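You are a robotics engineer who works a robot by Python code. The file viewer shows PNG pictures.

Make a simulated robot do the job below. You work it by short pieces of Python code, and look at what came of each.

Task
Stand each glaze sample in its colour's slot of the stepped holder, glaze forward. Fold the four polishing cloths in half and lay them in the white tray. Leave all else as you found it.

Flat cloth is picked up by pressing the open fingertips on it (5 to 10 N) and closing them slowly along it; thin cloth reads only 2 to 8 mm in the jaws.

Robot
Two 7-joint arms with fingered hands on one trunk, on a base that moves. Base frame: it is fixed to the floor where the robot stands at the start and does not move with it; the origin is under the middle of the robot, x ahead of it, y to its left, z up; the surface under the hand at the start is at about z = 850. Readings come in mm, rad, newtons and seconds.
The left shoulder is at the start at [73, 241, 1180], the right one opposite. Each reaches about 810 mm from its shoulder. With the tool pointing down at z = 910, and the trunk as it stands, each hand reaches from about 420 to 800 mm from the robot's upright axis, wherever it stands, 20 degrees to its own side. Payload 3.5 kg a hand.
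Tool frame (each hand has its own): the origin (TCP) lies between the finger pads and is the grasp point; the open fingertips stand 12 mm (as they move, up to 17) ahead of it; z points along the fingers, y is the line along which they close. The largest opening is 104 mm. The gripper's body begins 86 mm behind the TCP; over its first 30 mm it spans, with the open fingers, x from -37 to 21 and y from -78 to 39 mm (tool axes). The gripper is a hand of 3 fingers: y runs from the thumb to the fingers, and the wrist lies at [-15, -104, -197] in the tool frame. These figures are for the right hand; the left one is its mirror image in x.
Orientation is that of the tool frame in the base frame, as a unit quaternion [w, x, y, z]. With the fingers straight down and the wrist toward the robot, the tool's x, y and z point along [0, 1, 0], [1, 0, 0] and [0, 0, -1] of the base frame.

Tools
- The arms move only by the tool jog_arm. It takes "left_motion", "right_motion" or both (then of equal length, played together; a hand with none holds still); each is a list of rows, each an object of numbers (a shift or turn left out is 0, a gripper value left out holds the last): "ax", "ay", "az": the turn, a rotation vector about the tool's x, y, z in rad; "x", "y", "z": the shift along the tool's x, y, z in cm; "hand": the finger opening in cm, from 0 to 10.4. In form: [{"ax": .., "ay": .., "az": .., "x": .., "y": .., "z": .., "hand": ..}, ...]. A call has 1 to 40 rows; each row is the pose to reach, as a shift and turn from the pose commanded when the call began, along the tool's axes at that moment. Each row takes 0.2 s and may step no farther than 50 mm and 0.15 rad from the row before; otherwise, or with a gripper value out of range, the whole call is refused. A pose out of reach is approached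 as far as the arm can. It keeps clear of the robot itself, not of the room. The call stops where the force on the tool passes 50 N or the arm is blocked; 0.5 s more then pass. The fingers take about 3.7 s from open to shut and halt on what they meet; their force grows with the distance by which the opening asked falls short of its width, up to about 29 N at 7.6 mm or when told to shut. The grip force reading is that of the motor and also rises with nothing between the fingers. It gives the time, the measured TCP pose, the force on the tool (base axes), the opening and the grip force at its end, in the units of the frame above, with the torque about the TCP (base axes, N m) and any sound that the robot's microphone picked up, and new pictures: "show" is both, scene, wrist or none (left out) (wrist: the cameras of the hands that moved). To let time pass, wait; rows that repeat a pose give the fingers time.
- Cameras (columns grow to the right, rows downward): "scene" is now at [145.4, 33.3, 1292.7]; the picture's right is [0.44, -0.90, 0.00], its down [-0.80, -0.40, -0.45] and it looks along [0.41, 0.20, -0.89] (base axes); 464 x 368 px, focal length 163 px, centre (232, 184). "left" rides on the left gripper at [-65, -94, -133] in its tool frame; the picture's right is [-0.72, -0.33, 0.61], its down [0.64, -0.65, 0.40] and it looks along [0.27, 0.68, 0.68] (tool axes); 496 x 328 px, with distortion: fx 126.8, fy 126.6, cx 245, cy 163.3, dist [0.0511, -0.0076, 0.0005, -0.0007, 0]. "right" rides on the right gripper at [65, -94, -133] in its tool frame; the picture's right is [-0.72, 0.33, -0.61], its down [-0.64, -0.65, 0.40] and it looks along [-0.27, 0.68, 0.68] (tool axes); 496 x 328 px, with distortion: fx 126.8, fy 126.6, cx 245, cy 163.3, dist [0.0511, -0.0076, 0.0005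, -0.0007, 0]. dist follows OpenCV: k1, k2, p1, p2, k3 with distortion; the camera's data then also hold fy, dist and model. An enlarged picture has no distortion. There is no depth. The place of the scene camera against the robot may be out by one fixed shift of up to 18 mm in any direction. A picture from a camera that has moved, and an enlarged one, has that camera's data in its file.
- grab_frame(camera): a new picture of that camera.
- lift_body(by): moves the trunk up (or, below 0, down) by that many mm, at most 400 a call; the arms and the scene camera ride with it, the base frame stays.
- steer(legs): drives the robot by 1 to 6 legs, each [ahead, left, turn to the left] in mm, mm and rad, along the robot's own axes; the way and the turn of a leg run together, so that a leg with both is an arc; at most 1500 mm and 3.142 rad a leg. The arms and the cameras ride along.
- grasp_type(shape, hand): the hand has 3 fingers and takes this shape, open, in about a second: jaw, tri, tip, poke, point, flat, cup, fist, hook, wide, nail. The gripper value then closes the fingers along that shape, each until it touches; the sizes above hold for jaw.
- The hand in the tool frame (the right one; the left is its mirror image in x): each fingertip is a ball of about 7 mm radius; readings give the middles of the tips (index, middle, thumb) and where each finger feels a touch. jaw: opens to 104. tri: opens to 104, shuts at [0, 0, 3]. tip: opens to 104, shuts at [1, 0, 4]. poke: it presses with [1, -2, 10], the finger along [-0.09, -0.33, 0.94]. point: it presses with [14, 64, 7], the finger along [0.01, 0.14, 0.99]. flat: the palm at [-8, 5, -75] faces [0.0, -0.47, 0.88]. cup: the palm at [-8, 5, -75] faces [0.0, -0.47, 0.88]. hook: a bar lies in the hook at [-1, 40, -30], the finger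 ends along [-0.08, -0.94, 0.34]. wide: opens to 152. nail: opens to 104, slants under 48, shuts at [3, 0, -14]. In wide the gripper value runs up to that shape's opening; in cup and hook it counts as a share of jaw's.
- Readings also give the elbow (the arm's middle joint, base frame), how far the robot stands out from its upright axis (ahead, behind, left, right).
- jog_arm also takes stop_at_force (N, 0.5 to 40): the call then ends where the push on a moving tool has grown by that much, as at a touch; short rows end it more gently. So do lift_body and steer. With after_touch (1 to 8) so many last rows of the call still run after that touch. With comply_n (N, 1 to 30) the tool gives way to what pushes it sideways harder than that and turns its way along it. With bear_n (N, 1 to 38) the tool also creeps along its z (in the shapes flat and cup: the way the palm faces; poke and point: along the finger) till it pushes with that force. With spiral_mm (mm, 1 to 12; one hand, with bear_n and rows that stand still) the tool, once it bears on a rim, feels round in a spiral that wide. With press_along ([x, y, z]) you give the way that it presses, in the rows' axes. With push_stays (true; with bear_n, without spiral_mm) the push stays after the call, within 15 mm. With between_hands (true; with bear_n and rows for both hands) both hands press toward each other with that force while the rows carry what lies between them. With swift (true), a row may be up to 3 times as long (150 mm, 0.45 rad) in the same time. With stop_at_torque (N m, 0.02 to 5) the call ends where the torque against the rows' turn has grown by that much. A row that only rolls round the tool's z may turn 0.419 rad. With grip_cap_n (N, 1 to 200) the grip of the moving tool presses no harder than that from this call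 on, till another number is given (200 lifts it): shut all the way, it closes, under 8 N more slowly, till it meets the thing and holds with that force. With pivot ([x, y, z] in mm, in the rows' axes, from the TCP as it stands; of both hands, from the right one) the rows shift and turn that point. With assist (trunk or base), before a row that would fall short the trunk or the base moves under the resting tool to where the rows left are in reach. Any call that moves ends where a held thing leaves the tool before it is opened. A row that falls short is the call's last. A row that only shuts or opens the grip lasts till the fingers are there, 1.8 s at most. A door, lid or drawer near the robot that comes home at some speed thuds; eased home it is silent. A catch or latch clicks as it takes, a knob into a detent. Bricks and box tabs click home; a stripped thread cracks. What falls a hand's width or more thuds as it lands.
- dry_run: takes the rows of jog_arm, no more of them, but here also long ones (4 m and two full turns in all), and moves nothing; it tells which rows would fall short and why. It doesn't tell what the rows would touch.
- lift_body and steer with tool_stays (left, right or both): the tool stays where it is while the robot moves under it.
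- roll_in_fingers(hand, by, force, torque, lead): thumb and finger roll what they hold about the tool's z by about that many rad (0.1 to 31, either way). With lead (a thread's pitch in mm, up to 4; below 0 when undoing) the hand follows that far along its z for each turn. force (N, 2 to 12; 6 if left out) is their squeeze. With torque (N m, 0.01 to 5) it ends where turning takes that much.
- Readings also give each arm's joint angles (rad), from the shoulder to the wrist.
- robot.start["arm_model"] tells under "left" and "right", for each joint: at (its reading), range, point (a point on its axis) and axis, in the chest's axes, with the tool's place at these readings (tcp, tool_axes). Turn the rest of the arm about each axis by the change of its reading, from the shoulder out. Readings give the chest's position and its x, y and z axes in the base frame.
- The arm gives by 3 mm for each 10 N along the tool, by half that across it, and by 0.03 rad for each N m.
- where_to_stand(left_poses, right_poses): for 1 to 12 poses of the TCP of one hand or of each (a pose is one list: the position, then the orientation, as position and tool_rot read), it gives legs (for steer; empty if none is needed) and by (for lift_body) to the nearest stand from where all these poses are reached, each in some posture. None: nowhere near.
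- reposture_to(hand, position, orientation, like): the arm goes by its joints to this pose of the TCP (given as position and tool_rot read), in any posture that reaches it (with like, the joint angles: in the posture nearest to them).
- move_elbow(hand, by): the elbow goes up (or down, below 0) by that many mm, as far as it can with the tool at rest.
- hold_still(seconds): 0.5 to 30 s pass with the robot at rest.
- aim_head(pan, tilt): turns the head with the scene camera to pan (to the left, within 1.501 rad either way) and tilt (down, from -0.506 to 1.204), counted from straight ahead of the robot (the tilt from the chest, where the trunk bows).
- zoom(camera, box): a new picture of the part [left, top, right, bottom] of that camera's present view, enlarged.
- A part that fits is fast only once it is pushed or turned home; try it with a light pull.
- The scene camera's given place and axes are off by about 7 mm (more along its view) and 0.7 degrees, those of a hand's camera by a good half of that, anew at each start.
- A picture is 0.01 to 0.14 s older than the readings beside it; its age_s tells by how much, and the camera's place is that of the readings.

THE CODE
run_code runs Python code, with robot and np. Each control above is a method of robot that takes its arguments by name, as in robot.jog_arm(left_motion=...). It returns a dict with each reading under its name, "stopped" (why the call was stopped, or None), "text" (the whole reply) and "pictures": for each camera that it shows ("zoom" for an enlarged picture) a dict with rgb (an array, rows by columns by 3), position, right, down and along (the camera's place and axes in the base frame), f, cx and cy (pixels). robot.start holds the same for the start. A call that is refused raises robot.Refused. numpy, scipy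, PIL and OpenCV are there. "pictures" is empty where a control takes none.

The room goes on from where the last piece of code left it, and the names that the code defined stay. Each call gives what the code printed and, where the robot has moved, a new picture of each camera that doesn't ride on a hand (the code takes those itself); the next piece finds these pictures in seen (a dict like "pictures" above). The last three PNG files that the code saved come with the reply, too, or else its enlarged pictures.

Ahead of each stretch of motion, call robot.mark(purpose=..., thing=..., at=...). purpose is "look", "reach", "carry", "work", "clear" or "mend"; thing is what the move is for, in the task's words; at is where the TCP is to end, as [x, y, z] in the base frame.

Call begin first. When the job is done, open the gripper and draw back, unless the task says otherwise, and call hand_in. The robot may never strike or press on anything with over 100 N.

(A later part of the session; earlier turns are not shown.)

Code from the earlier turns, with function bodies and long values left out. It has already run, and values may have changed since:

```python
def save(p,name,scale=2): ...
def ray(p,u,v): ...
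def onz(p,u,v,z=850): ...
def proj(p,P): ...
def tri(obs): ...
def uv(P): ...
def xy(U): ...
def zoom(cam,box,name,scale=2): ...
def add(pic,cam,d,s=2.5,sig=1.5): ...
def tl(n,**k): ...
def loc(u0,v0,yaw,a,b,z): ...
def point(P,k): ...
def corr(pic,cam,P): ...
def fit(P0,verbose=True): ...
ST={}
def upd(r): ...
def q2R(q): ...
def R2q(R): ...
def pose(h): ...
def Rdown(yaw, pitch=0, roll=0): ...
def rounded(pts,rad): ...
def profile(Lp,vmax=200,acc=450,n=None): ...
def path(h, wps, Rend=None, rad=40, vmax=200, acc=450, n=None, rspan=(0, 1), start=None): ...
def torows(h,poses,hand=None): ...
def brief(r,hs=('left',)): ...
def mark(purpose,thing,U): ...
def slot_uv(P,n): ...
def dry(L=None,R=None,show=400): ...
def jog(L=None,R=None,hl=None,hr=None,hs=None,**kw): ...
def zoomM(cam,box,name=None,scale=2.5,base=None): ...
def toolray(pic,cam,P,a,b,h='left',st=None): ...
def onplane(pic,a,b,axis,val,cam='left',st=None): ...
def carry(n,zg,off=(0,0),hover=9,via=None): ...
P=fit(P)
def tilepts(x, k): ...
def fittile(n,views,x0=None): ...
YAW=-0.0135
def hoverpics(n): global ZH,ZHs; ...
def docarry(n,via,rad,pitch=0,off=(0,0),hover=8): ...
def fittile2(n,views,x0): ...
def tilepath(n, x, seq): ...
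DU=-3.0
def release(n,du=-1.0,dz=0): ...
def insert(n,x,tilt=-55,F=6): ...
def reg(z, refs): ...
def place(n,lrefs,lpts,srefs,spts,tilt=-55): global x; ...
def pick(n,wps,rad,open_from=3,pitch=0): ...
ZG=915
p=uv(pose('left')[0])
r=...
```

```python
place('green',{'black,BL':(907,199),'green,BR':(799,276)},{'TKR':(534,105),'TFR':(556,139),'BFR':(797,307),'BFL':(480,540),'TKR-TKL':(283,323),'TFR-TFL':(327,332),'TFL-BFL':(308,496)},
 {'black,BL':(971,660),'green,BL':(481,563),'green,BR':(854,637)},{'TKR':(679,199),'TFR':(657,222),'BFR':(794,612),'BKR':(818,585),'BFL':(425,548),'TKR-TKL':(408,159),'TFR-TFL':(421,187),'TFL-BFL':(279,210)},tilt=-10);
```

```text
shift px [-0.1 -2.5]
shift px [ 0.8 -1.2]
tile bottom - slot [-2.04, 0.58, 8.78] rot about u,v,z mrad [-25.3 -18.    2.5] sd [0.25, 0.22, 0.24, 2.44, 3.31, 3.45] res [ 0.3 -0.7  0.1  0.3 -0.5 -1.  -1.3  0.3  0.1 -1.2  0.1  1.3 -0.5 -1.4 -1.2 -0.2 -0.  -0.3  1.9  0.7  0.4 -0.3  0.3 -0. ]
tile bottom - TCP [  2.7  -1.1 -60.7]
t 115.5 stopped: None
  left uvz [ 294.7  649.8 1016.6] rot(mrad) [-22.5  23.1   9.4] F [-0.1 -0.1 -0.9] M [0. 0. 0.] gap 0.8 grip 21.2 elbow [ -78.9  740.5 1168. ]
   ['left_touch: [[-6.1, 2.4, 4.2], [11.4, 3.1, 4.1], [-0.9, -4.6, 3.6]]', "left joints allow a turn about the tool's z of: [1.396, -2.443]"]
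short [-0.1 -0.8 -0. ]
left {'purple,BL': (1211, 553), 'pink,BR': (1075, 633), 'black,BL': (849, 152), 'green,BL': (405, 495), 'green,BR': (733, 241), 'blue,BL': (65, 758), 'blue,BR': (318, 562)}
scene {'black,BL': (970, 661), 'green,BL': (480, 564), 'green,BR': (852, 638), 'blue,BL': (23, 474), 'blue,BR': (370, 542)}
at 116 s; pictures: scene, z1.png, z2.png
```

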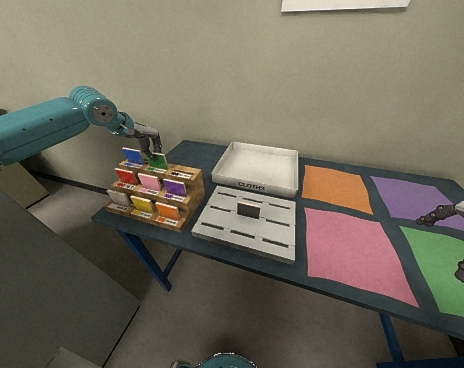

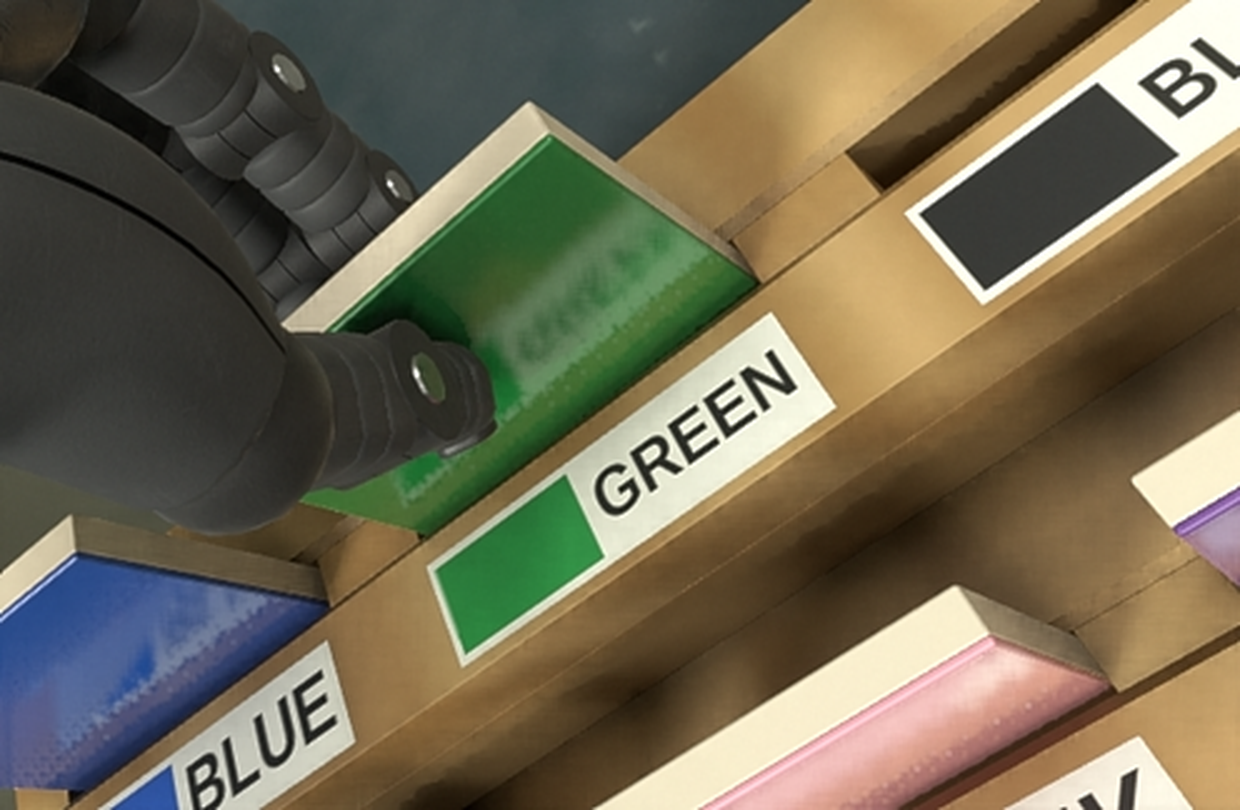

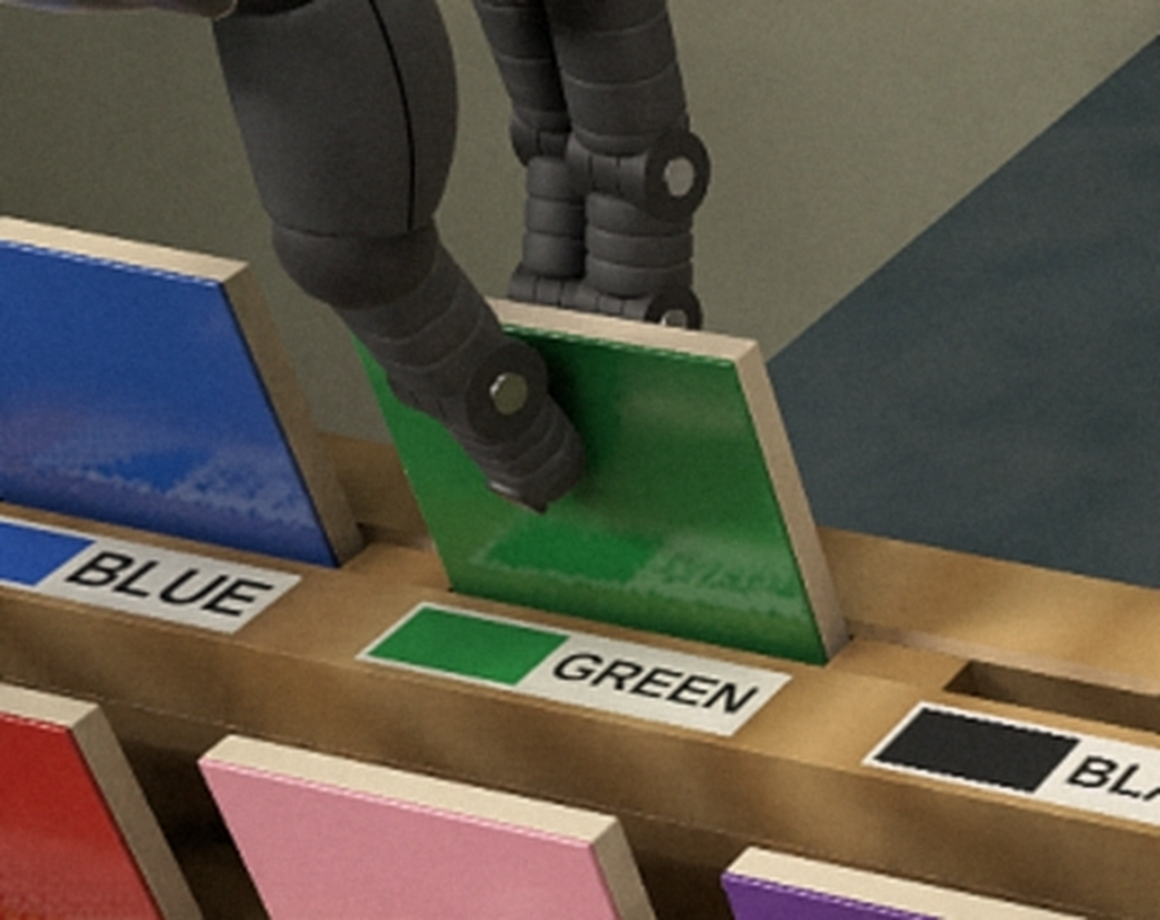

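```python
release('green',du=0,dz=0)
p=uv(pose('left')[0])
r=pick('black',[[p[0],p[1],1072]],rad=[22,30])
print(r['left_fingertips'])
if 0.3<r['left_finger_gap']<9 and r['stopped'] is None:
    r=docarry('black',(1000,[[285,425,1068]],1066),[25,60,22],pitch=-0.03,off=(-2,-0.5),hover=8)
```

```text
t 117.1 stopped: None
  left uvz [ 294.5  649.8 1017. ] rot(mrad) [-22.5  23.1   9.4] F [ 0.   0.2 -0.1] M [-29.   7. -10.] gap 12.9 grip 0.0 elbow [ -78.9  740.5 1169. ]
   ['left_mean force: [0.2, 0.34, -0.38]', 'right_mean force: [0.1, 0.48, -0.02]', "left joints allow a turn about the tool's z of: [1.396, -2.443]"]
t 122.2 stopped: None
  left uvz [247.5 301.8 914.1] rot(mrad) [-1.9  4.1 12.2] F [1.  0.2 0.4] M [42. 93. 30.] gap 1.1 grip 21.4 elbow [  64.6  586.2 1113. ]
   ['left_mean force: [0.87, 0.29, 0.27]', 'left_touch: [[-9.7, 0.7, 3.7], [10.5, 0.2, 3.9], [-1.2, -6.9, 3.0]]', 'right_mean force: [0.18, 0.19, 0.13]', "left joints allow a turn about the tool's z of: [2.967, -2.269]"]
[[-9.0, 5.6, 3.1], [10.3, 6.2, 4.6], [-1.5, -11.1, 3.3]]
t 125.2 stopped: None
  left uvz [ 293.8  549.8 1042.1] rot(mrad) [-32.5  -2.2  19.4] F [ 0.8  0.1 -0.5] M [  9. 131.   0.] gap 1.1 grip 21.0 elbow [ -41.3  720.8 1170. ]
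   ['left_touch: [[-3.4, 3.2, 3.7], [8.7, -0.7, 2.6], [-1.6, -4.8, 3.2]]', "left joints allow a turn about the tool's z of: [1.92, -2.618]"]
left {'purple,BR': (1106, 664), 'black,BL': (479, 529), 'black,BR': (792, 298), 'green,BL': (143, 777), 'green,BR': (393, 592)}
scene {'black,BL': (446, 575), 'black,BR': (847, 654), 'green,BR': (328, 552)}
at 125 s; pictures: scene, z1.png, z2.png
```

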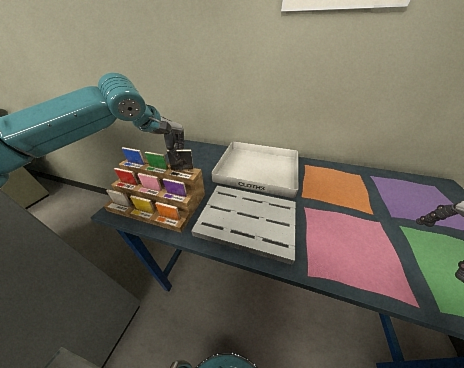

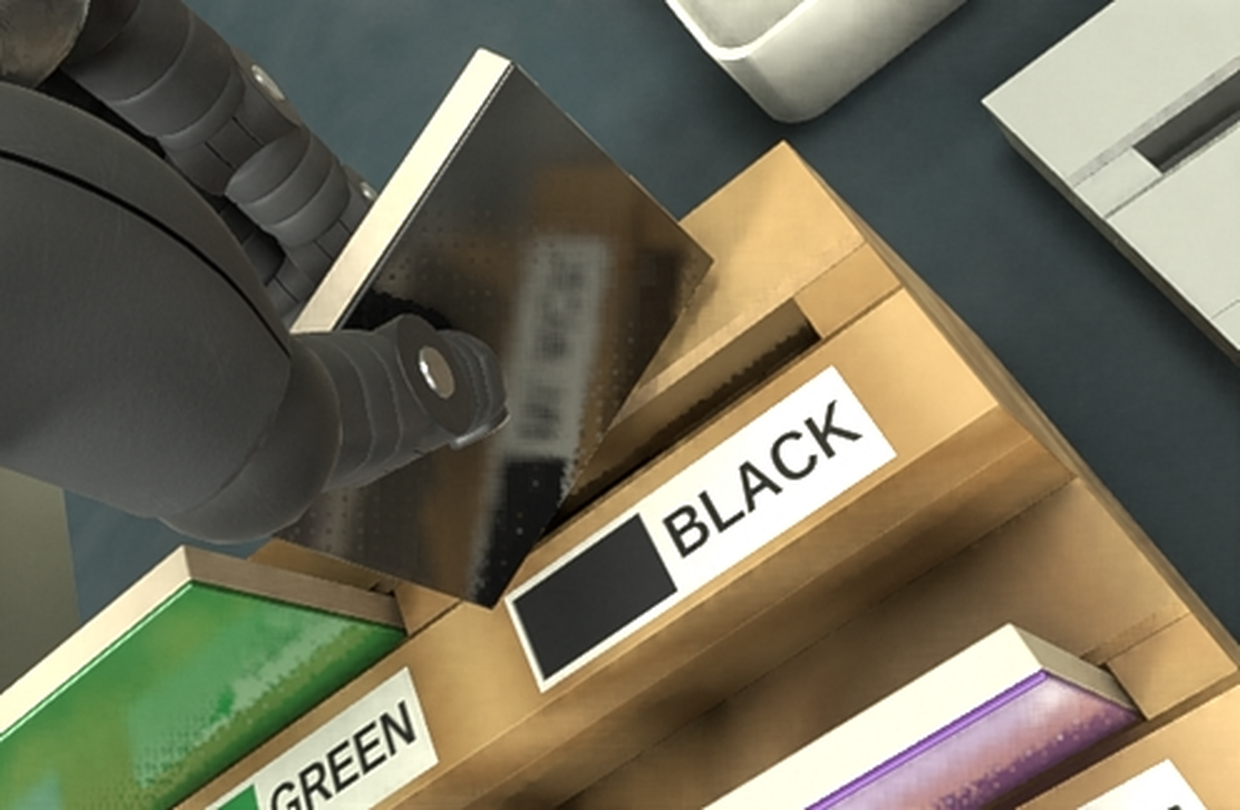

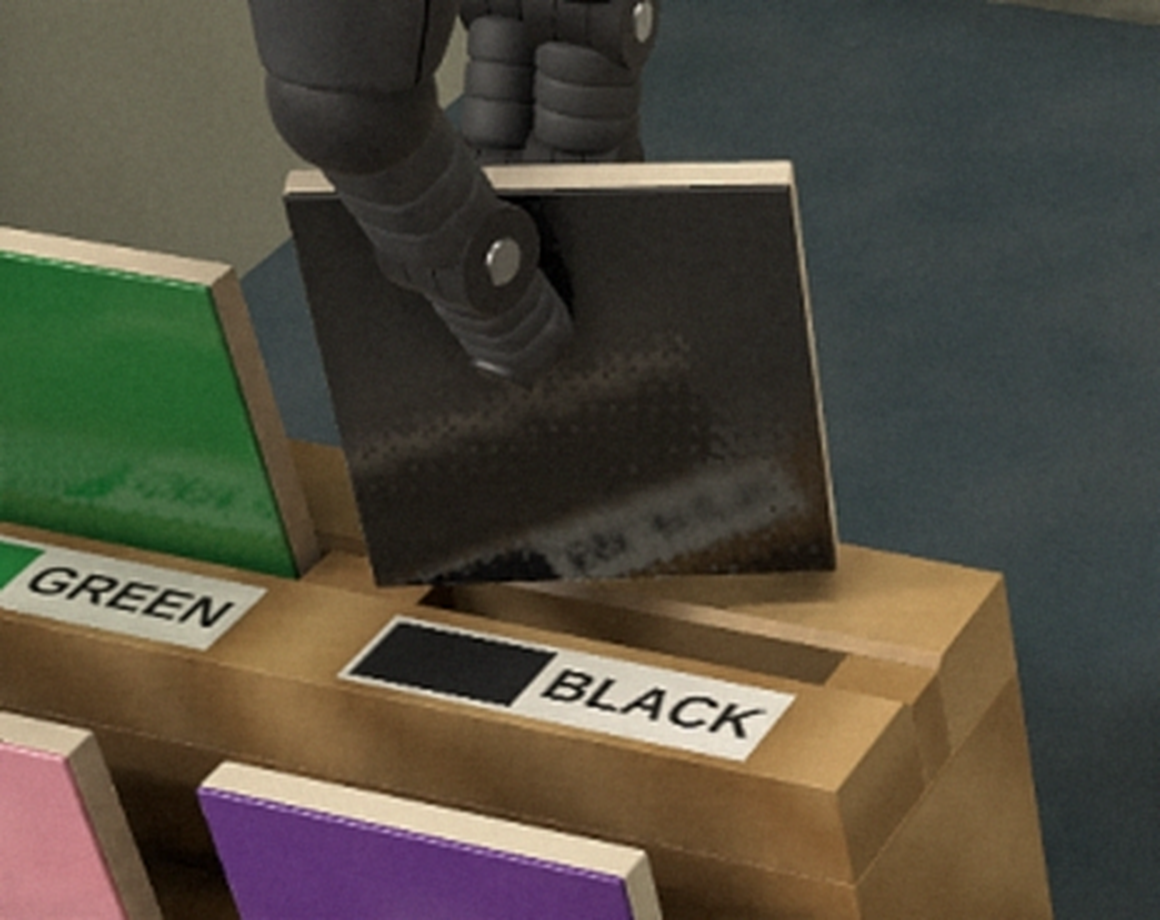

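```python
s=slot_uv(P,'black')
x=fittile('black',[(reg(ZH,{'black,BR':(793,296),'green,BR':(393,588)}),{'TKR':(481,47),'TFR':(512,62),'BFR':(714,261),'BFL':(492,609),'TKR-TKL':(289,331),'TFR-TFL':(333,330),'TFL-BFL':(276,538)}),
 (reg(ZHs,{'black,BR':(847,653)}),{'TKR':(791,160),'TFR':(789,187),'BFR':(836,570),'BFL':(378,586),'TKL':(289,171),'TFL':(284,196)})],np.array([s[0],s[1],s[2]+8,0,0,400.]))
for k in ('BFR','BFL','BKR','BKL'): print(k,uv(tilepts(x,k))-s)
print(ST['left_fingertips'])
```

```text
shift px [ 0.1 -3.3]
shift px [-0.4 -1.3]
tile bottom - slot [3.13, 3.33, 8.15] rot about u,v,z mrad [ 61.7 -28.  436.4] sd [0.28, 0.23, 0.26, 2.88, 4.0, 5.08] res [-0.7 -0.1  0.3 -0.3  0.2 -1.7  0.5 -0.5 -0.3 -0.5 -1.3 -0.5  1.1 -0.5 -0.4 -0.6  0.5 -1.4  0.3  0.2 -0.2 -0.8 -0.4]
tile bottom - TCP [  4.6   4.1 -60.4]
BFR [ 15.2 -32.1   6. ]
BFL [-15.4  35.8  10. ]
BKR [ 21.7 -29.2   6.3]
BKL [-9.  38.7 10.3]
[[-0.3, 8.7, 4.5], [11.1, 2.8, 2.1], [-2.5, -10.3, 3.9]]
at 125 s; pictures: none, as the robot has not moved
```

```python
seq=[(2.5,2.5,8.5,50,-25,.15),(1.5,1.5,8.5,40,-20,.33),(1,1,8.5,30,-20,.5)]
ps=tilepath('black',x,seq)
mark('mend','black glaze sample',uv(ps[-1][0]))
r=jog(ps,grip_cap_n=12)
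print(r['left_fingertips'])
hoverpics('black')
```

```text
t 126.4 stopped: None
  left uvz [ 291.3  550.2 1042.2] rot(mrad) [-20.3 -35.1 233.3] F [ 0.3  0.  -0.3] M [-16.  65. -40.] gap 2.3 grip 11.9 elbow [ -48.7  724.5 1168. ]
   ['left_touch: [[-4.6, 1.7, 3.0], [10.0, 0.5, 3.7], [-0.1, -5.5, 2.9]]', "left joints allow a turn about the tool's z of: [1.745, -2.793]"]
[[-5.2, 6.7, 3.2], [11.0, 5.0, 4.2], [-0.2, -11.0, 2.9]]
left {'purple,BR': (1090, 574), 'black,BL': (474, 560), 'black,BR': (742, 271), 'green,BR': (395, 646)}
scene {'black,BL': (446, 575), 'black,BR': (847, 654), 'green,BR': (327, 552)}
at 126 s; pictures: scene, z1.png, z2.png
```

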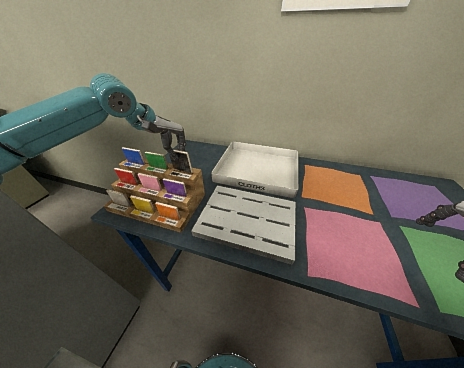

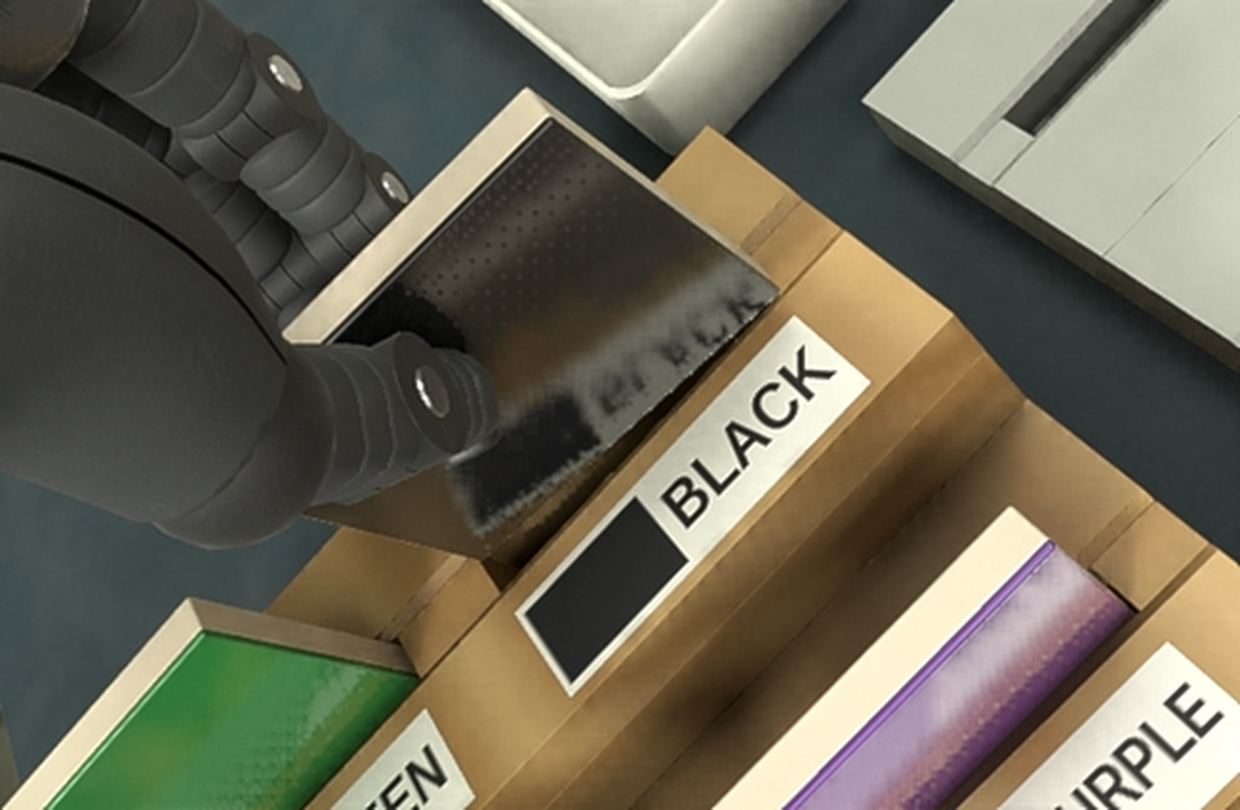

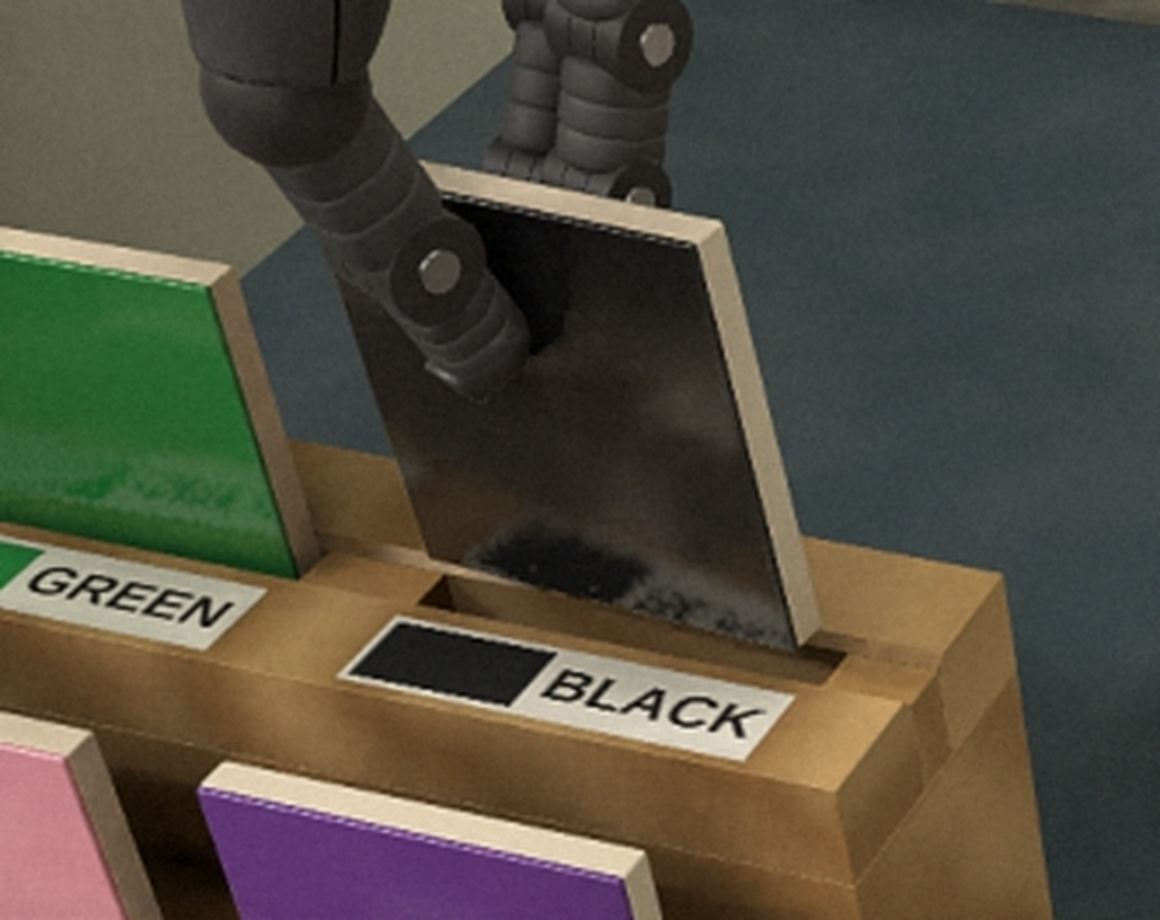

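```python
x=fittile('black',[(reg(ZH,{'green,BR':(396,640),'purple,BR':(1090,570)}),{'TKR':(526,87),'TFR':(552,118),'BFR':(779,292),'BFL':(484,561),'TKR-TKL':(283,333),'TFR-TFL':(324,344),'TFL-BFL':(304,515)}),
 (reg(ZHs,{'black,BR':(847,653),'black,BL':(445,575)}),{'TKR':(721,222),'TFR':(698,246),'BFR':(796,651),'BKR':(821,624),'BFL':(431,557),'TKR-TKL':(420,159),'TFR-TFL':(442,191),'TFL-BFL':(341,287)})],np.array([s[0],s[1],s[2]+8,0,0,-100.]))
e=x[:3]-s
if abs(x[5])<200 and np.abs(e[:2]).max()<4:
    seq=[(e[0]*.5,e[1]*.5-.5,6,x[3]*.5-22,x[4]*.5-5,.55),(0,-1,3.6,-45,-10,1)]
    ps=tilepath('black',x,seq)
    mark('carry','black glaze sample',uv(ps[-1][0]))
    r=jog(ps);print(r['left_fingertips']);hoverpics('black')
```

```text
shift px [ 0.2 -5. ]
shift px [-0.4 -0.5]
tile bottom - slot [-3.27, -2.94, 8.8] rot about u,v,z mrad [ -42.   -11.5 -117.6] sd [0.26, 0.19, 0.24, 2.4, 3.32, 3.48] res [-0.1  0.3 -0.3  0.4  1.3 -0.9 -1.8  0.   0.4 -0.2  0.6  1.6  0.1 -1.  -0.6  0.5 -0.4  0.3  1.  -0.5  0.  -0.3 -0.3 -0.1]
tile bottom - TCP [  0.7  -2.5 -59.8]
t 127.1 stopped: None
  left uvz [ 294.6  552.6 1037.1] rot(mrad) [-22.8 -38.1 120.1] F [ 1.  -0.  -0.6] M [ -1. 133. -20.] gap 2.3 grip 12.3 elbow [ -48.7  724.5 1171. ]
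   ['left_touch: [[-5.3, 2.2, 3.4], [9.5, 0.8, 4.3], [0.3, -6.5, 3.4]]', "left joints allow a turn about the tool's z of: [1.745, -2.618]"]
[[-5.2, 6.7, 3.2], [11.0, 5.0, 4.2], [-0.2, -11.0, 2.9]]
left {'purple,BR': (1105, 625), 'black,BL': (468, 542), 'black,BR': (771, 278), 'green,BR': (382, 617)}
scene {'black,BL': (448, 579), 'black,BR': (849, 658), 'green,BR': (330, 556)}
at 127 s; pictures: scene, z1.png, z2.png
```

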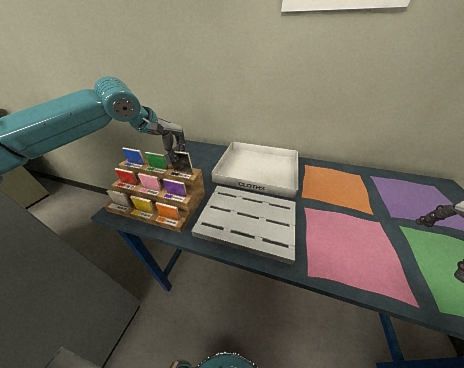

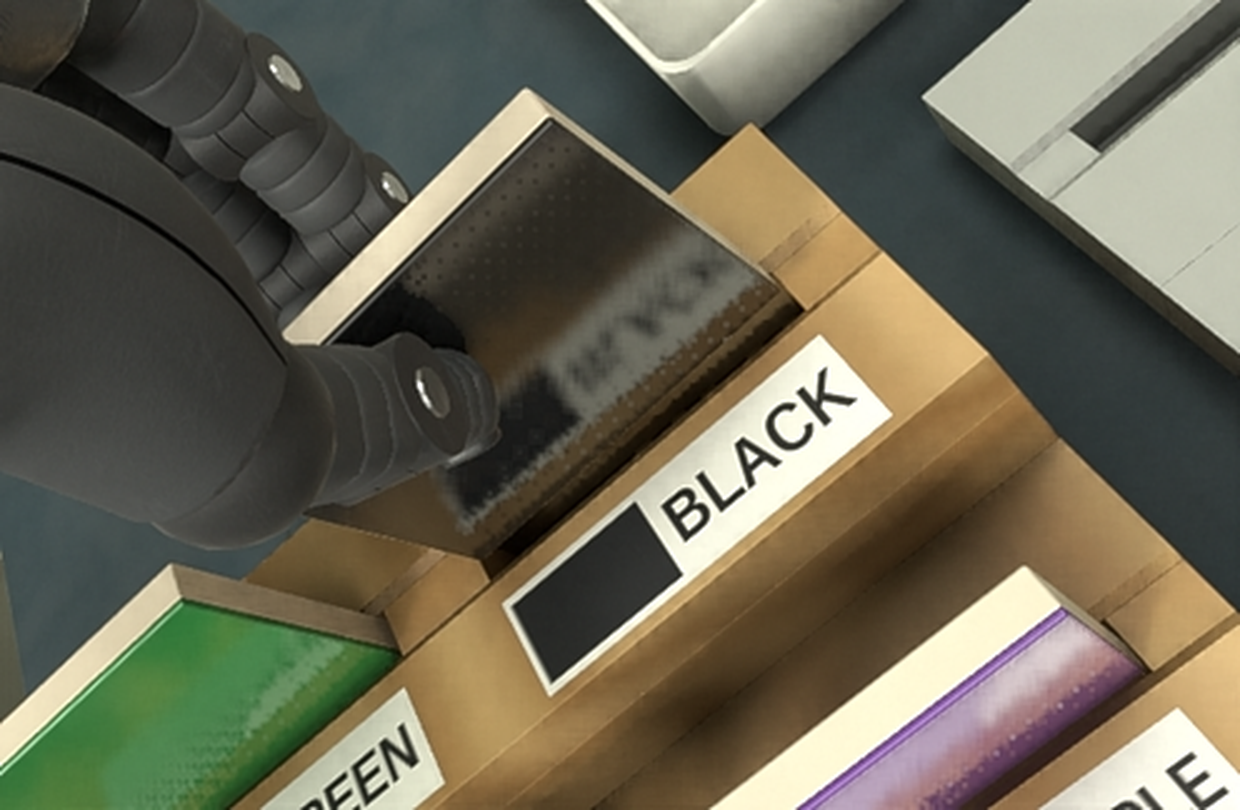

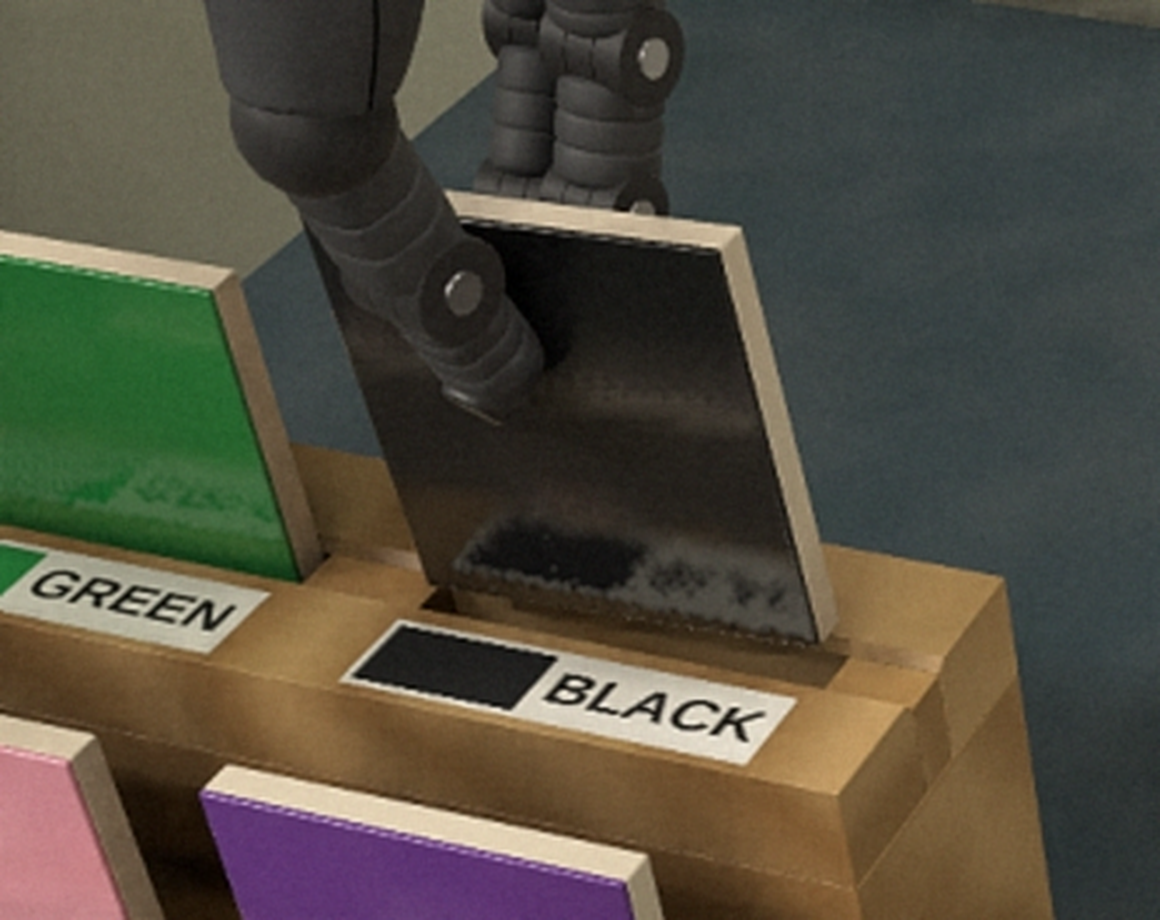

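```python
x=fittile('black',[(reg(ZH,{'green,BR':(382,611),'black,BR':(772,274)}),{'TKR':(526,87),'TFR':(552,118),'BFR':(779,292),'BFL':(484,561),'TKR-TKL':(283,333),'TFR-TFL':(324,344),'TFL-BFL':(304,515)}),
 (reg(ZHs,{'black,BR':(849,657),'green,BR':(330,554)}),{'TKR':(739,227),'TFR':(720,252),'BFR':(819,646),'BFL':(433,583),'TKR-TKL':(445,191),'TFR-TFL':(460,219),'TFL-BFL':(303,225)})],np.array([s[0],s[1],s[2]+3,-45,0,0.]))
if abs(x[5])<35 and abs(x[0]-s[0])<1.5:
    T=-10
    seq=[(0,-1.0,0.8,-45,T,1),(0,-0.9,-1.0,-45,T,1),(0,-0.3,-1.9,-45,T,1),(0,0.6,-2.6,-42,T,1),(0,0.8,-3.8,-35,T,1),(0,0.7,-6,-22,T,1),(0,.5,-9.5,-8,T,1),(0,.3,-13.5,0,T,1),(0,.3,-16.3,0,T,1),(0,.3,-17.9,0,T,1)]
    ps=tilepath('black',x,seq)
    mark('carry','black glaze sample',uv(ps[-1][0]))
    r=jog(ps,stop_at_force=5)
    print('short',uv(pose('left')[0])-uv(ps[-1][0]))
    hoverpics('black')
```

```text
shift px [ 0.5 -5.2]
shift px [ 0.4 -1.4]
tile bottom - slot [0.93, -0.84, 3.6] rot about u,v,z mrad [-48.6 -18.2  -3.2] sd [0.28, 0.21, 0.27, 2.49, 3.63, 3.81] res [-0.1  0.3 -0.3  0.4  1.1 -1.8 -1.5 -0.6  0.1 -0.5  0.3  0.9  0.4 -1.  -0.4  0.4  0.4 -1.8  1.  -0.   0.2 -0.9]
tile bottom - TCP [  1.6  -2.9 -59.9]
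t 129.6 stopped: None
  left uvz [ 294.2  550.3 1015.8] rot(mrad) [ -9.1   4.7 111.6] F [ 0.6  0.5 -1. ] M [-77.  69. -40.] gap 1.1 grip 12.1 elbow [ -44.2  721.4 1165. ]
   ['left_touch: [[-5.8, 2.2, 4.6], [10.3, 0.8, 3.8], [0.1, -5.9, 2.6]]', "left joints allow a turn about the tool's z of: [1.92, -2.618]"]
short [ 0.1 -0.5  0.1]
left {'purple,BR': (1078, 590), 'black,BL': (404, 514), 'black,BR': (716, 228), 'green,BR': (317, 593)}
scene {'black,BL': (448, 579), 'black,BR': (849, 658), 'green,BR': (330, 555)}
at 130 s; pictures: scene, z1.png, z2.png
```

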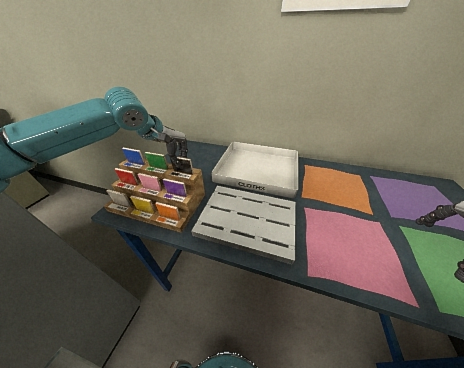

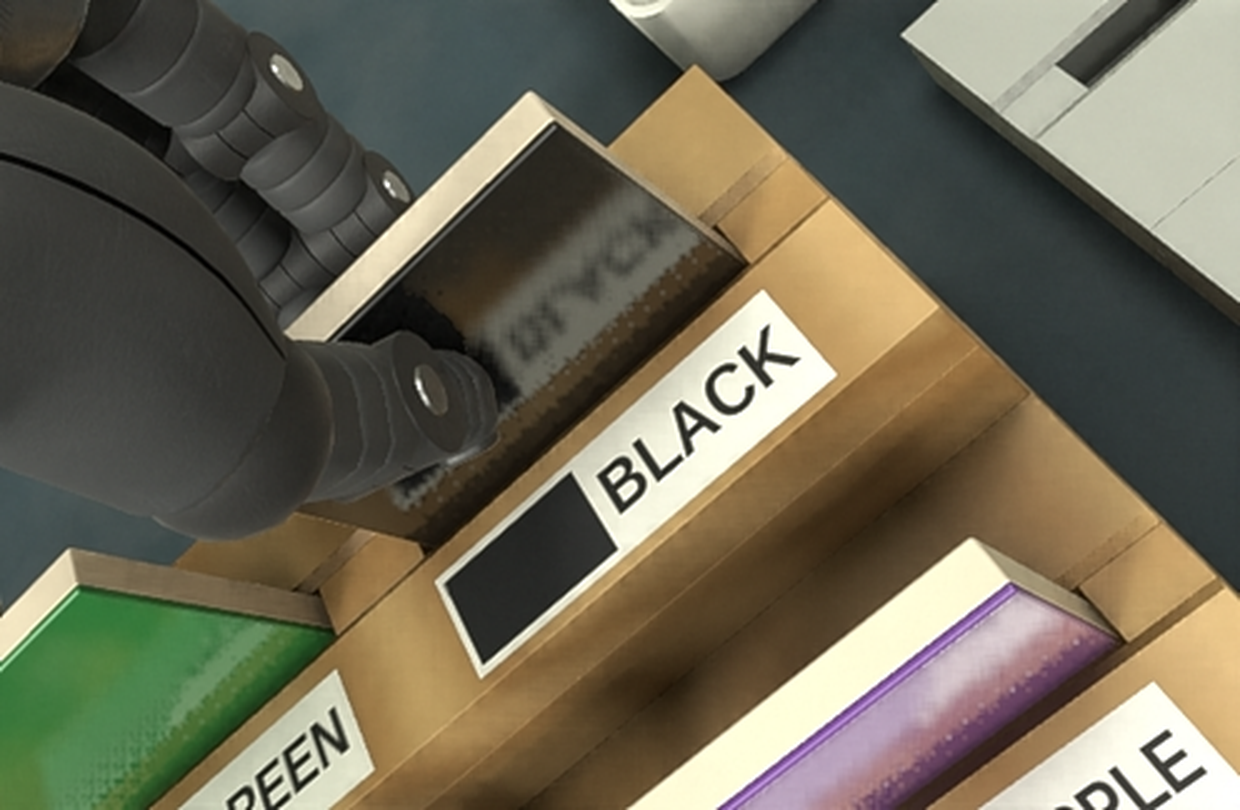

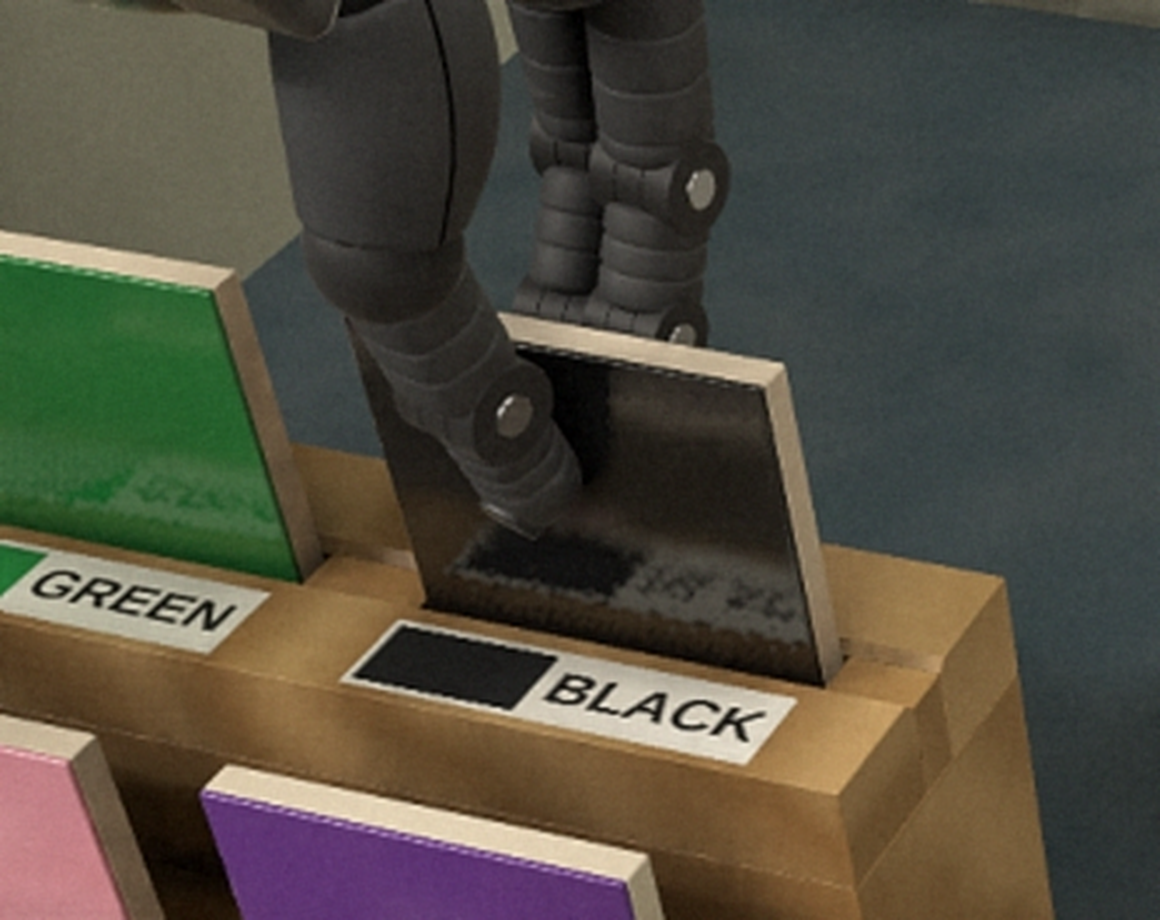

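```python
S9=robot.grab_frame(camera='scene')['pictures']['scene']
R9=robot.grab_frame(camera='right')['pictures']['right'];save(R9,'right.png',2.5)
Zt=zoomM('scene',[200,125,315,215],'z1.png',base=S9)
Zc=zoomM('scene',[290,150,464,330],'z2.png',base=S9)
```

```text
at 130 s; pictures: right.png, z1.png, z2.png
```

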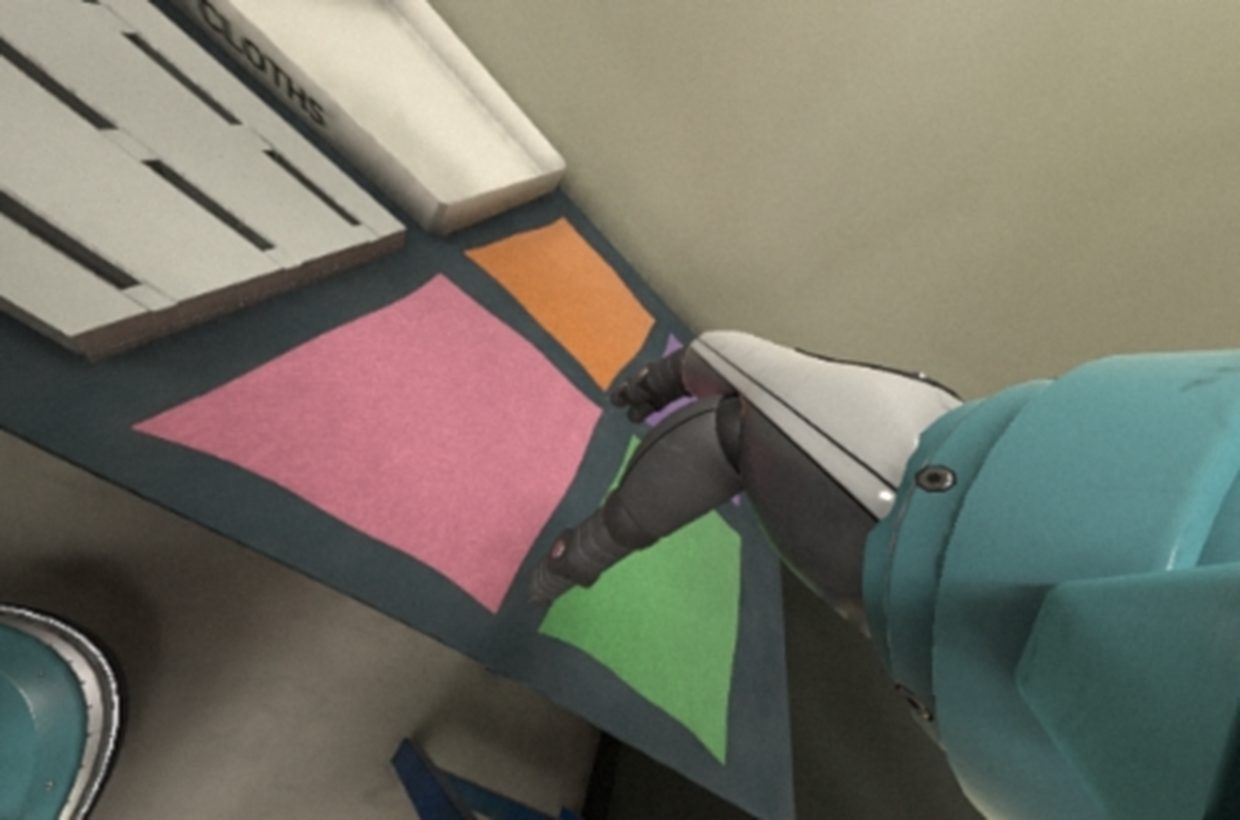

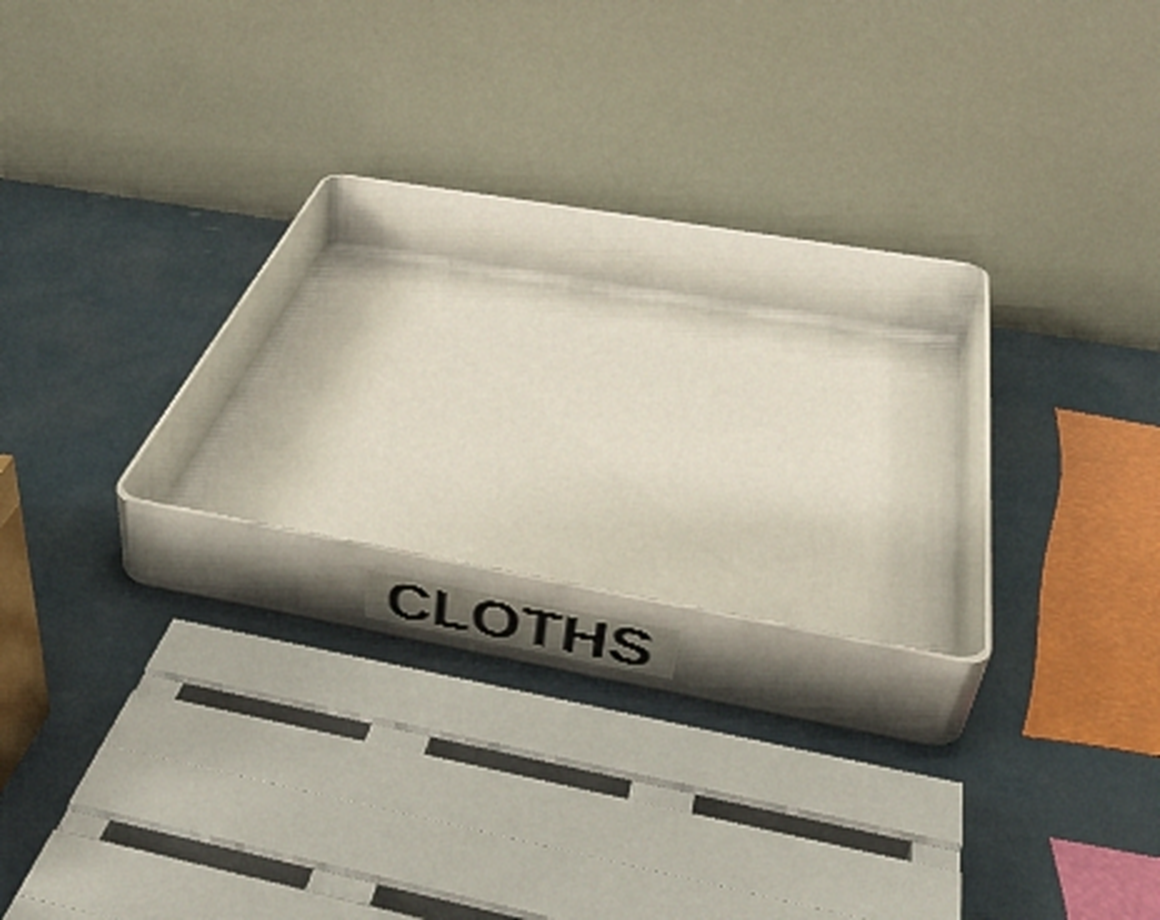

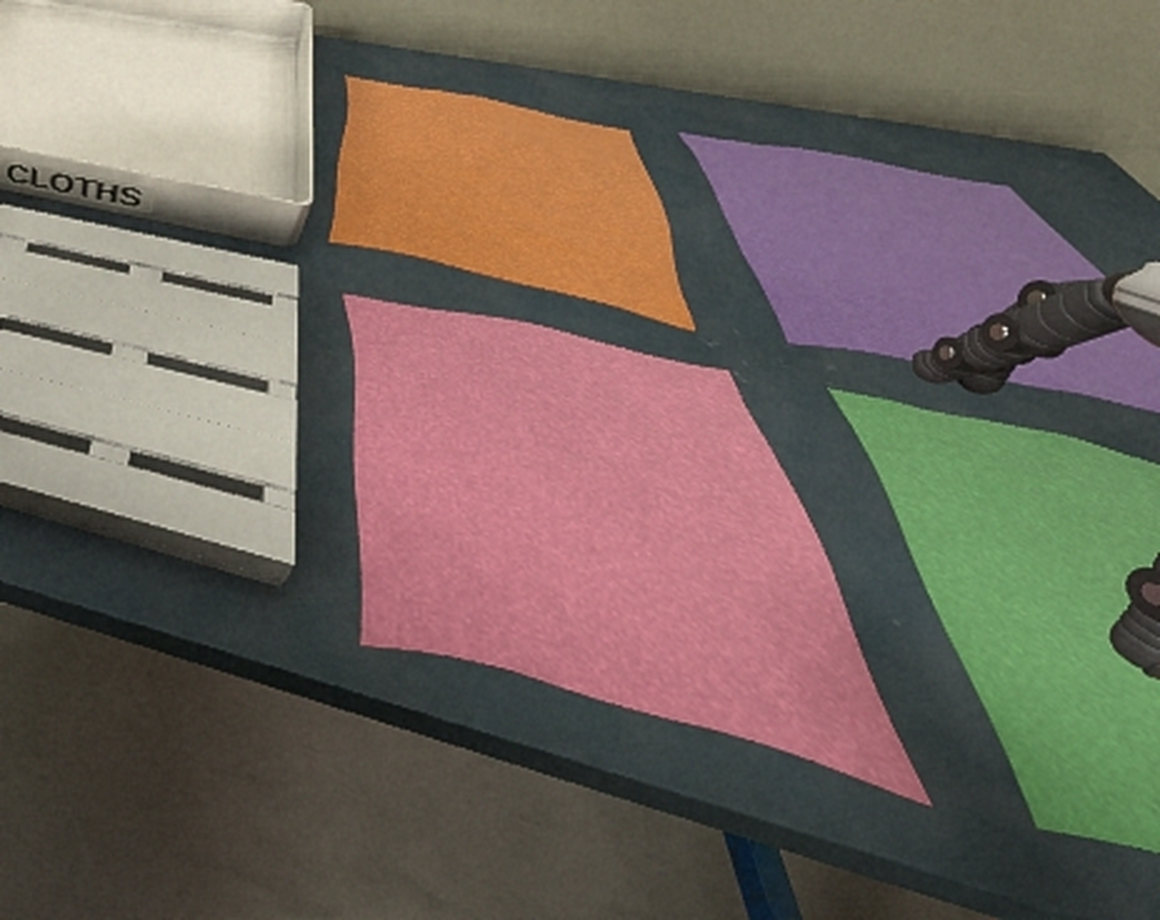

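```python
ZT=P['zt']
c=corr(Zc,'scene',P);cr=corr(R9,'right',P);ct=corr(Zt,'scene',P)
for n,pts in dict(pink=[(343,293),(731,371),(933,806),(361,644)],orange=[(345,75),(630,130),(696,331),(329,241)],purple=[(678,131),(1010,185),(787,343)],green=[(829,389),(1038,827)]).items():
    print(n,[uv(onz(c,a/2.5,b/2.5,ZT+1))[:2].round().tolist() for a,b in pts])
for n,pts in dict(pink=[(440,273),(603,408),(497,613),(132,428)],orange=[(563,217),(656,320),(605,391),(464,252)],green=[(636,434),(742,537),(725,764),(538,631)]).items():
    print('R',n,[uv(onz(cr,a/2.5,b/2.5,ZT+1))[:2].round().tolist() for a,b in pts])
print('tray rim',uv(tri([(ct,986/2.5,660/2.5),(cr,440/2.5,205/2.5)])[0]),uv(tri([(ct,987/2.5,268/2.5),(cr,567/2.5,167/2.5)])[0]))
for z in (890,896): print(z,[uv(onz(ct,a/2.5,b/2.5,z))[:2].round().tolist() for a,b in ((328,173),(991,266),(990,667),(112,494))])
print('bottom',[uv(onz(ct,a/2.5,b/2.5,ZT))[:2].round().tolist() for a,b in ((958,748),(120,578))],'inner',[uv(onz(ct,a/2.5,b/2.5,ZT+3))[:2].round().tolist() for a,b in ((330,245),(960,343))])
print('table near edge',uv(onz(c,0,578/2.5,ZT)),uv(onz(c,1160/2.5,918/2.5,ZT)),'far',uv(onz(c,1105/2.5,152/2.5,ZT)))
print(ST['robot x, y, heading'],uv([*ST['robot x, y, heading'][:2],0]),ST['chest position'],ST['trunk travel left (down, up)'])
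def PS(U,R): return [*map(float,xy(U)),*R2q(R)]
R0d=Rdown(0)
for name,(u,v) in dict(pink=(250,-20),green=(250,-300),orange=(540,-20),purple=(540,-300),tray=(560,300)).items():
    d=robot.where_to_stand(left_poses=[PS([u,v+100,z],R0d) for z in (858,1040)],right_poses=[PS([u,v-100,z],R0d) for z in (858,1040)])
    print(name,d['text'])
```

```text
pink [[369.0, 106.0], [370.0, -146.0], [117.0, -143.0], [116.0, 108.0]]
orange [[676.0, 90.0], [656.0, -160.0], [403.0, -136.0], [424.0, 114.0]]
purple [[667.0, -203.0], [662.0, -454.0], [409.0, -194.0]]
green [[372.0, -204.0], [121.0, -184.0]]
R pink [[370.0, 106.0], [375.0, -144.0], [119.0, -143.0], [117.0, 107.0]]
R orange [[676.0, 90.0], [660.0, -160.0], [404.0, -135.0], [424.0, 114.0]]
R green [[379.0, -208.0], [359.0, -455.0], [107.0, -435.0], [122.0, -184.0]]
tray rim [402.  141.7 896.6] [721.3 135.5 894.4]
890 [[738.0, 496.0], [735.0, 132.0], [410.0, 138.0], [417.0, 501.0]]
896 [[726.0, 493.0], [723.0, 133.0], [403.0, 140.0], [409.0, 497.0]]
bottom [[409.0, 139.0], [413.0, 499.0]] inner [[729.0, 492.0], [722.0, 137.0]]
table near edge [ 96.5 298.  846.2] [  98.  -215.   846.2] far [ 744.  -567.3  846.2]
[-321.3, 157.3, 0.227] [-278.8  224.2    0. ] [-267.2, 169.7, 1184.4] [-278.0, 476.0]
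pink legs: [[75.0, -75.0, 0.0]]
by: 0.0
green legs: [[75.0, -300.0, 0.0]]
by: 0.0
orange legs: [[225.0, -225.0, 0.0]]
by: 0.0
purple legs: [[225.0, -300.0, 0.0], [0.0, 0.0, -0.262]]
by: 0.0
tray legs: [[225.0, 75.0, 0.0]]
by: 0.0
at 130 s; pictures: scene
```

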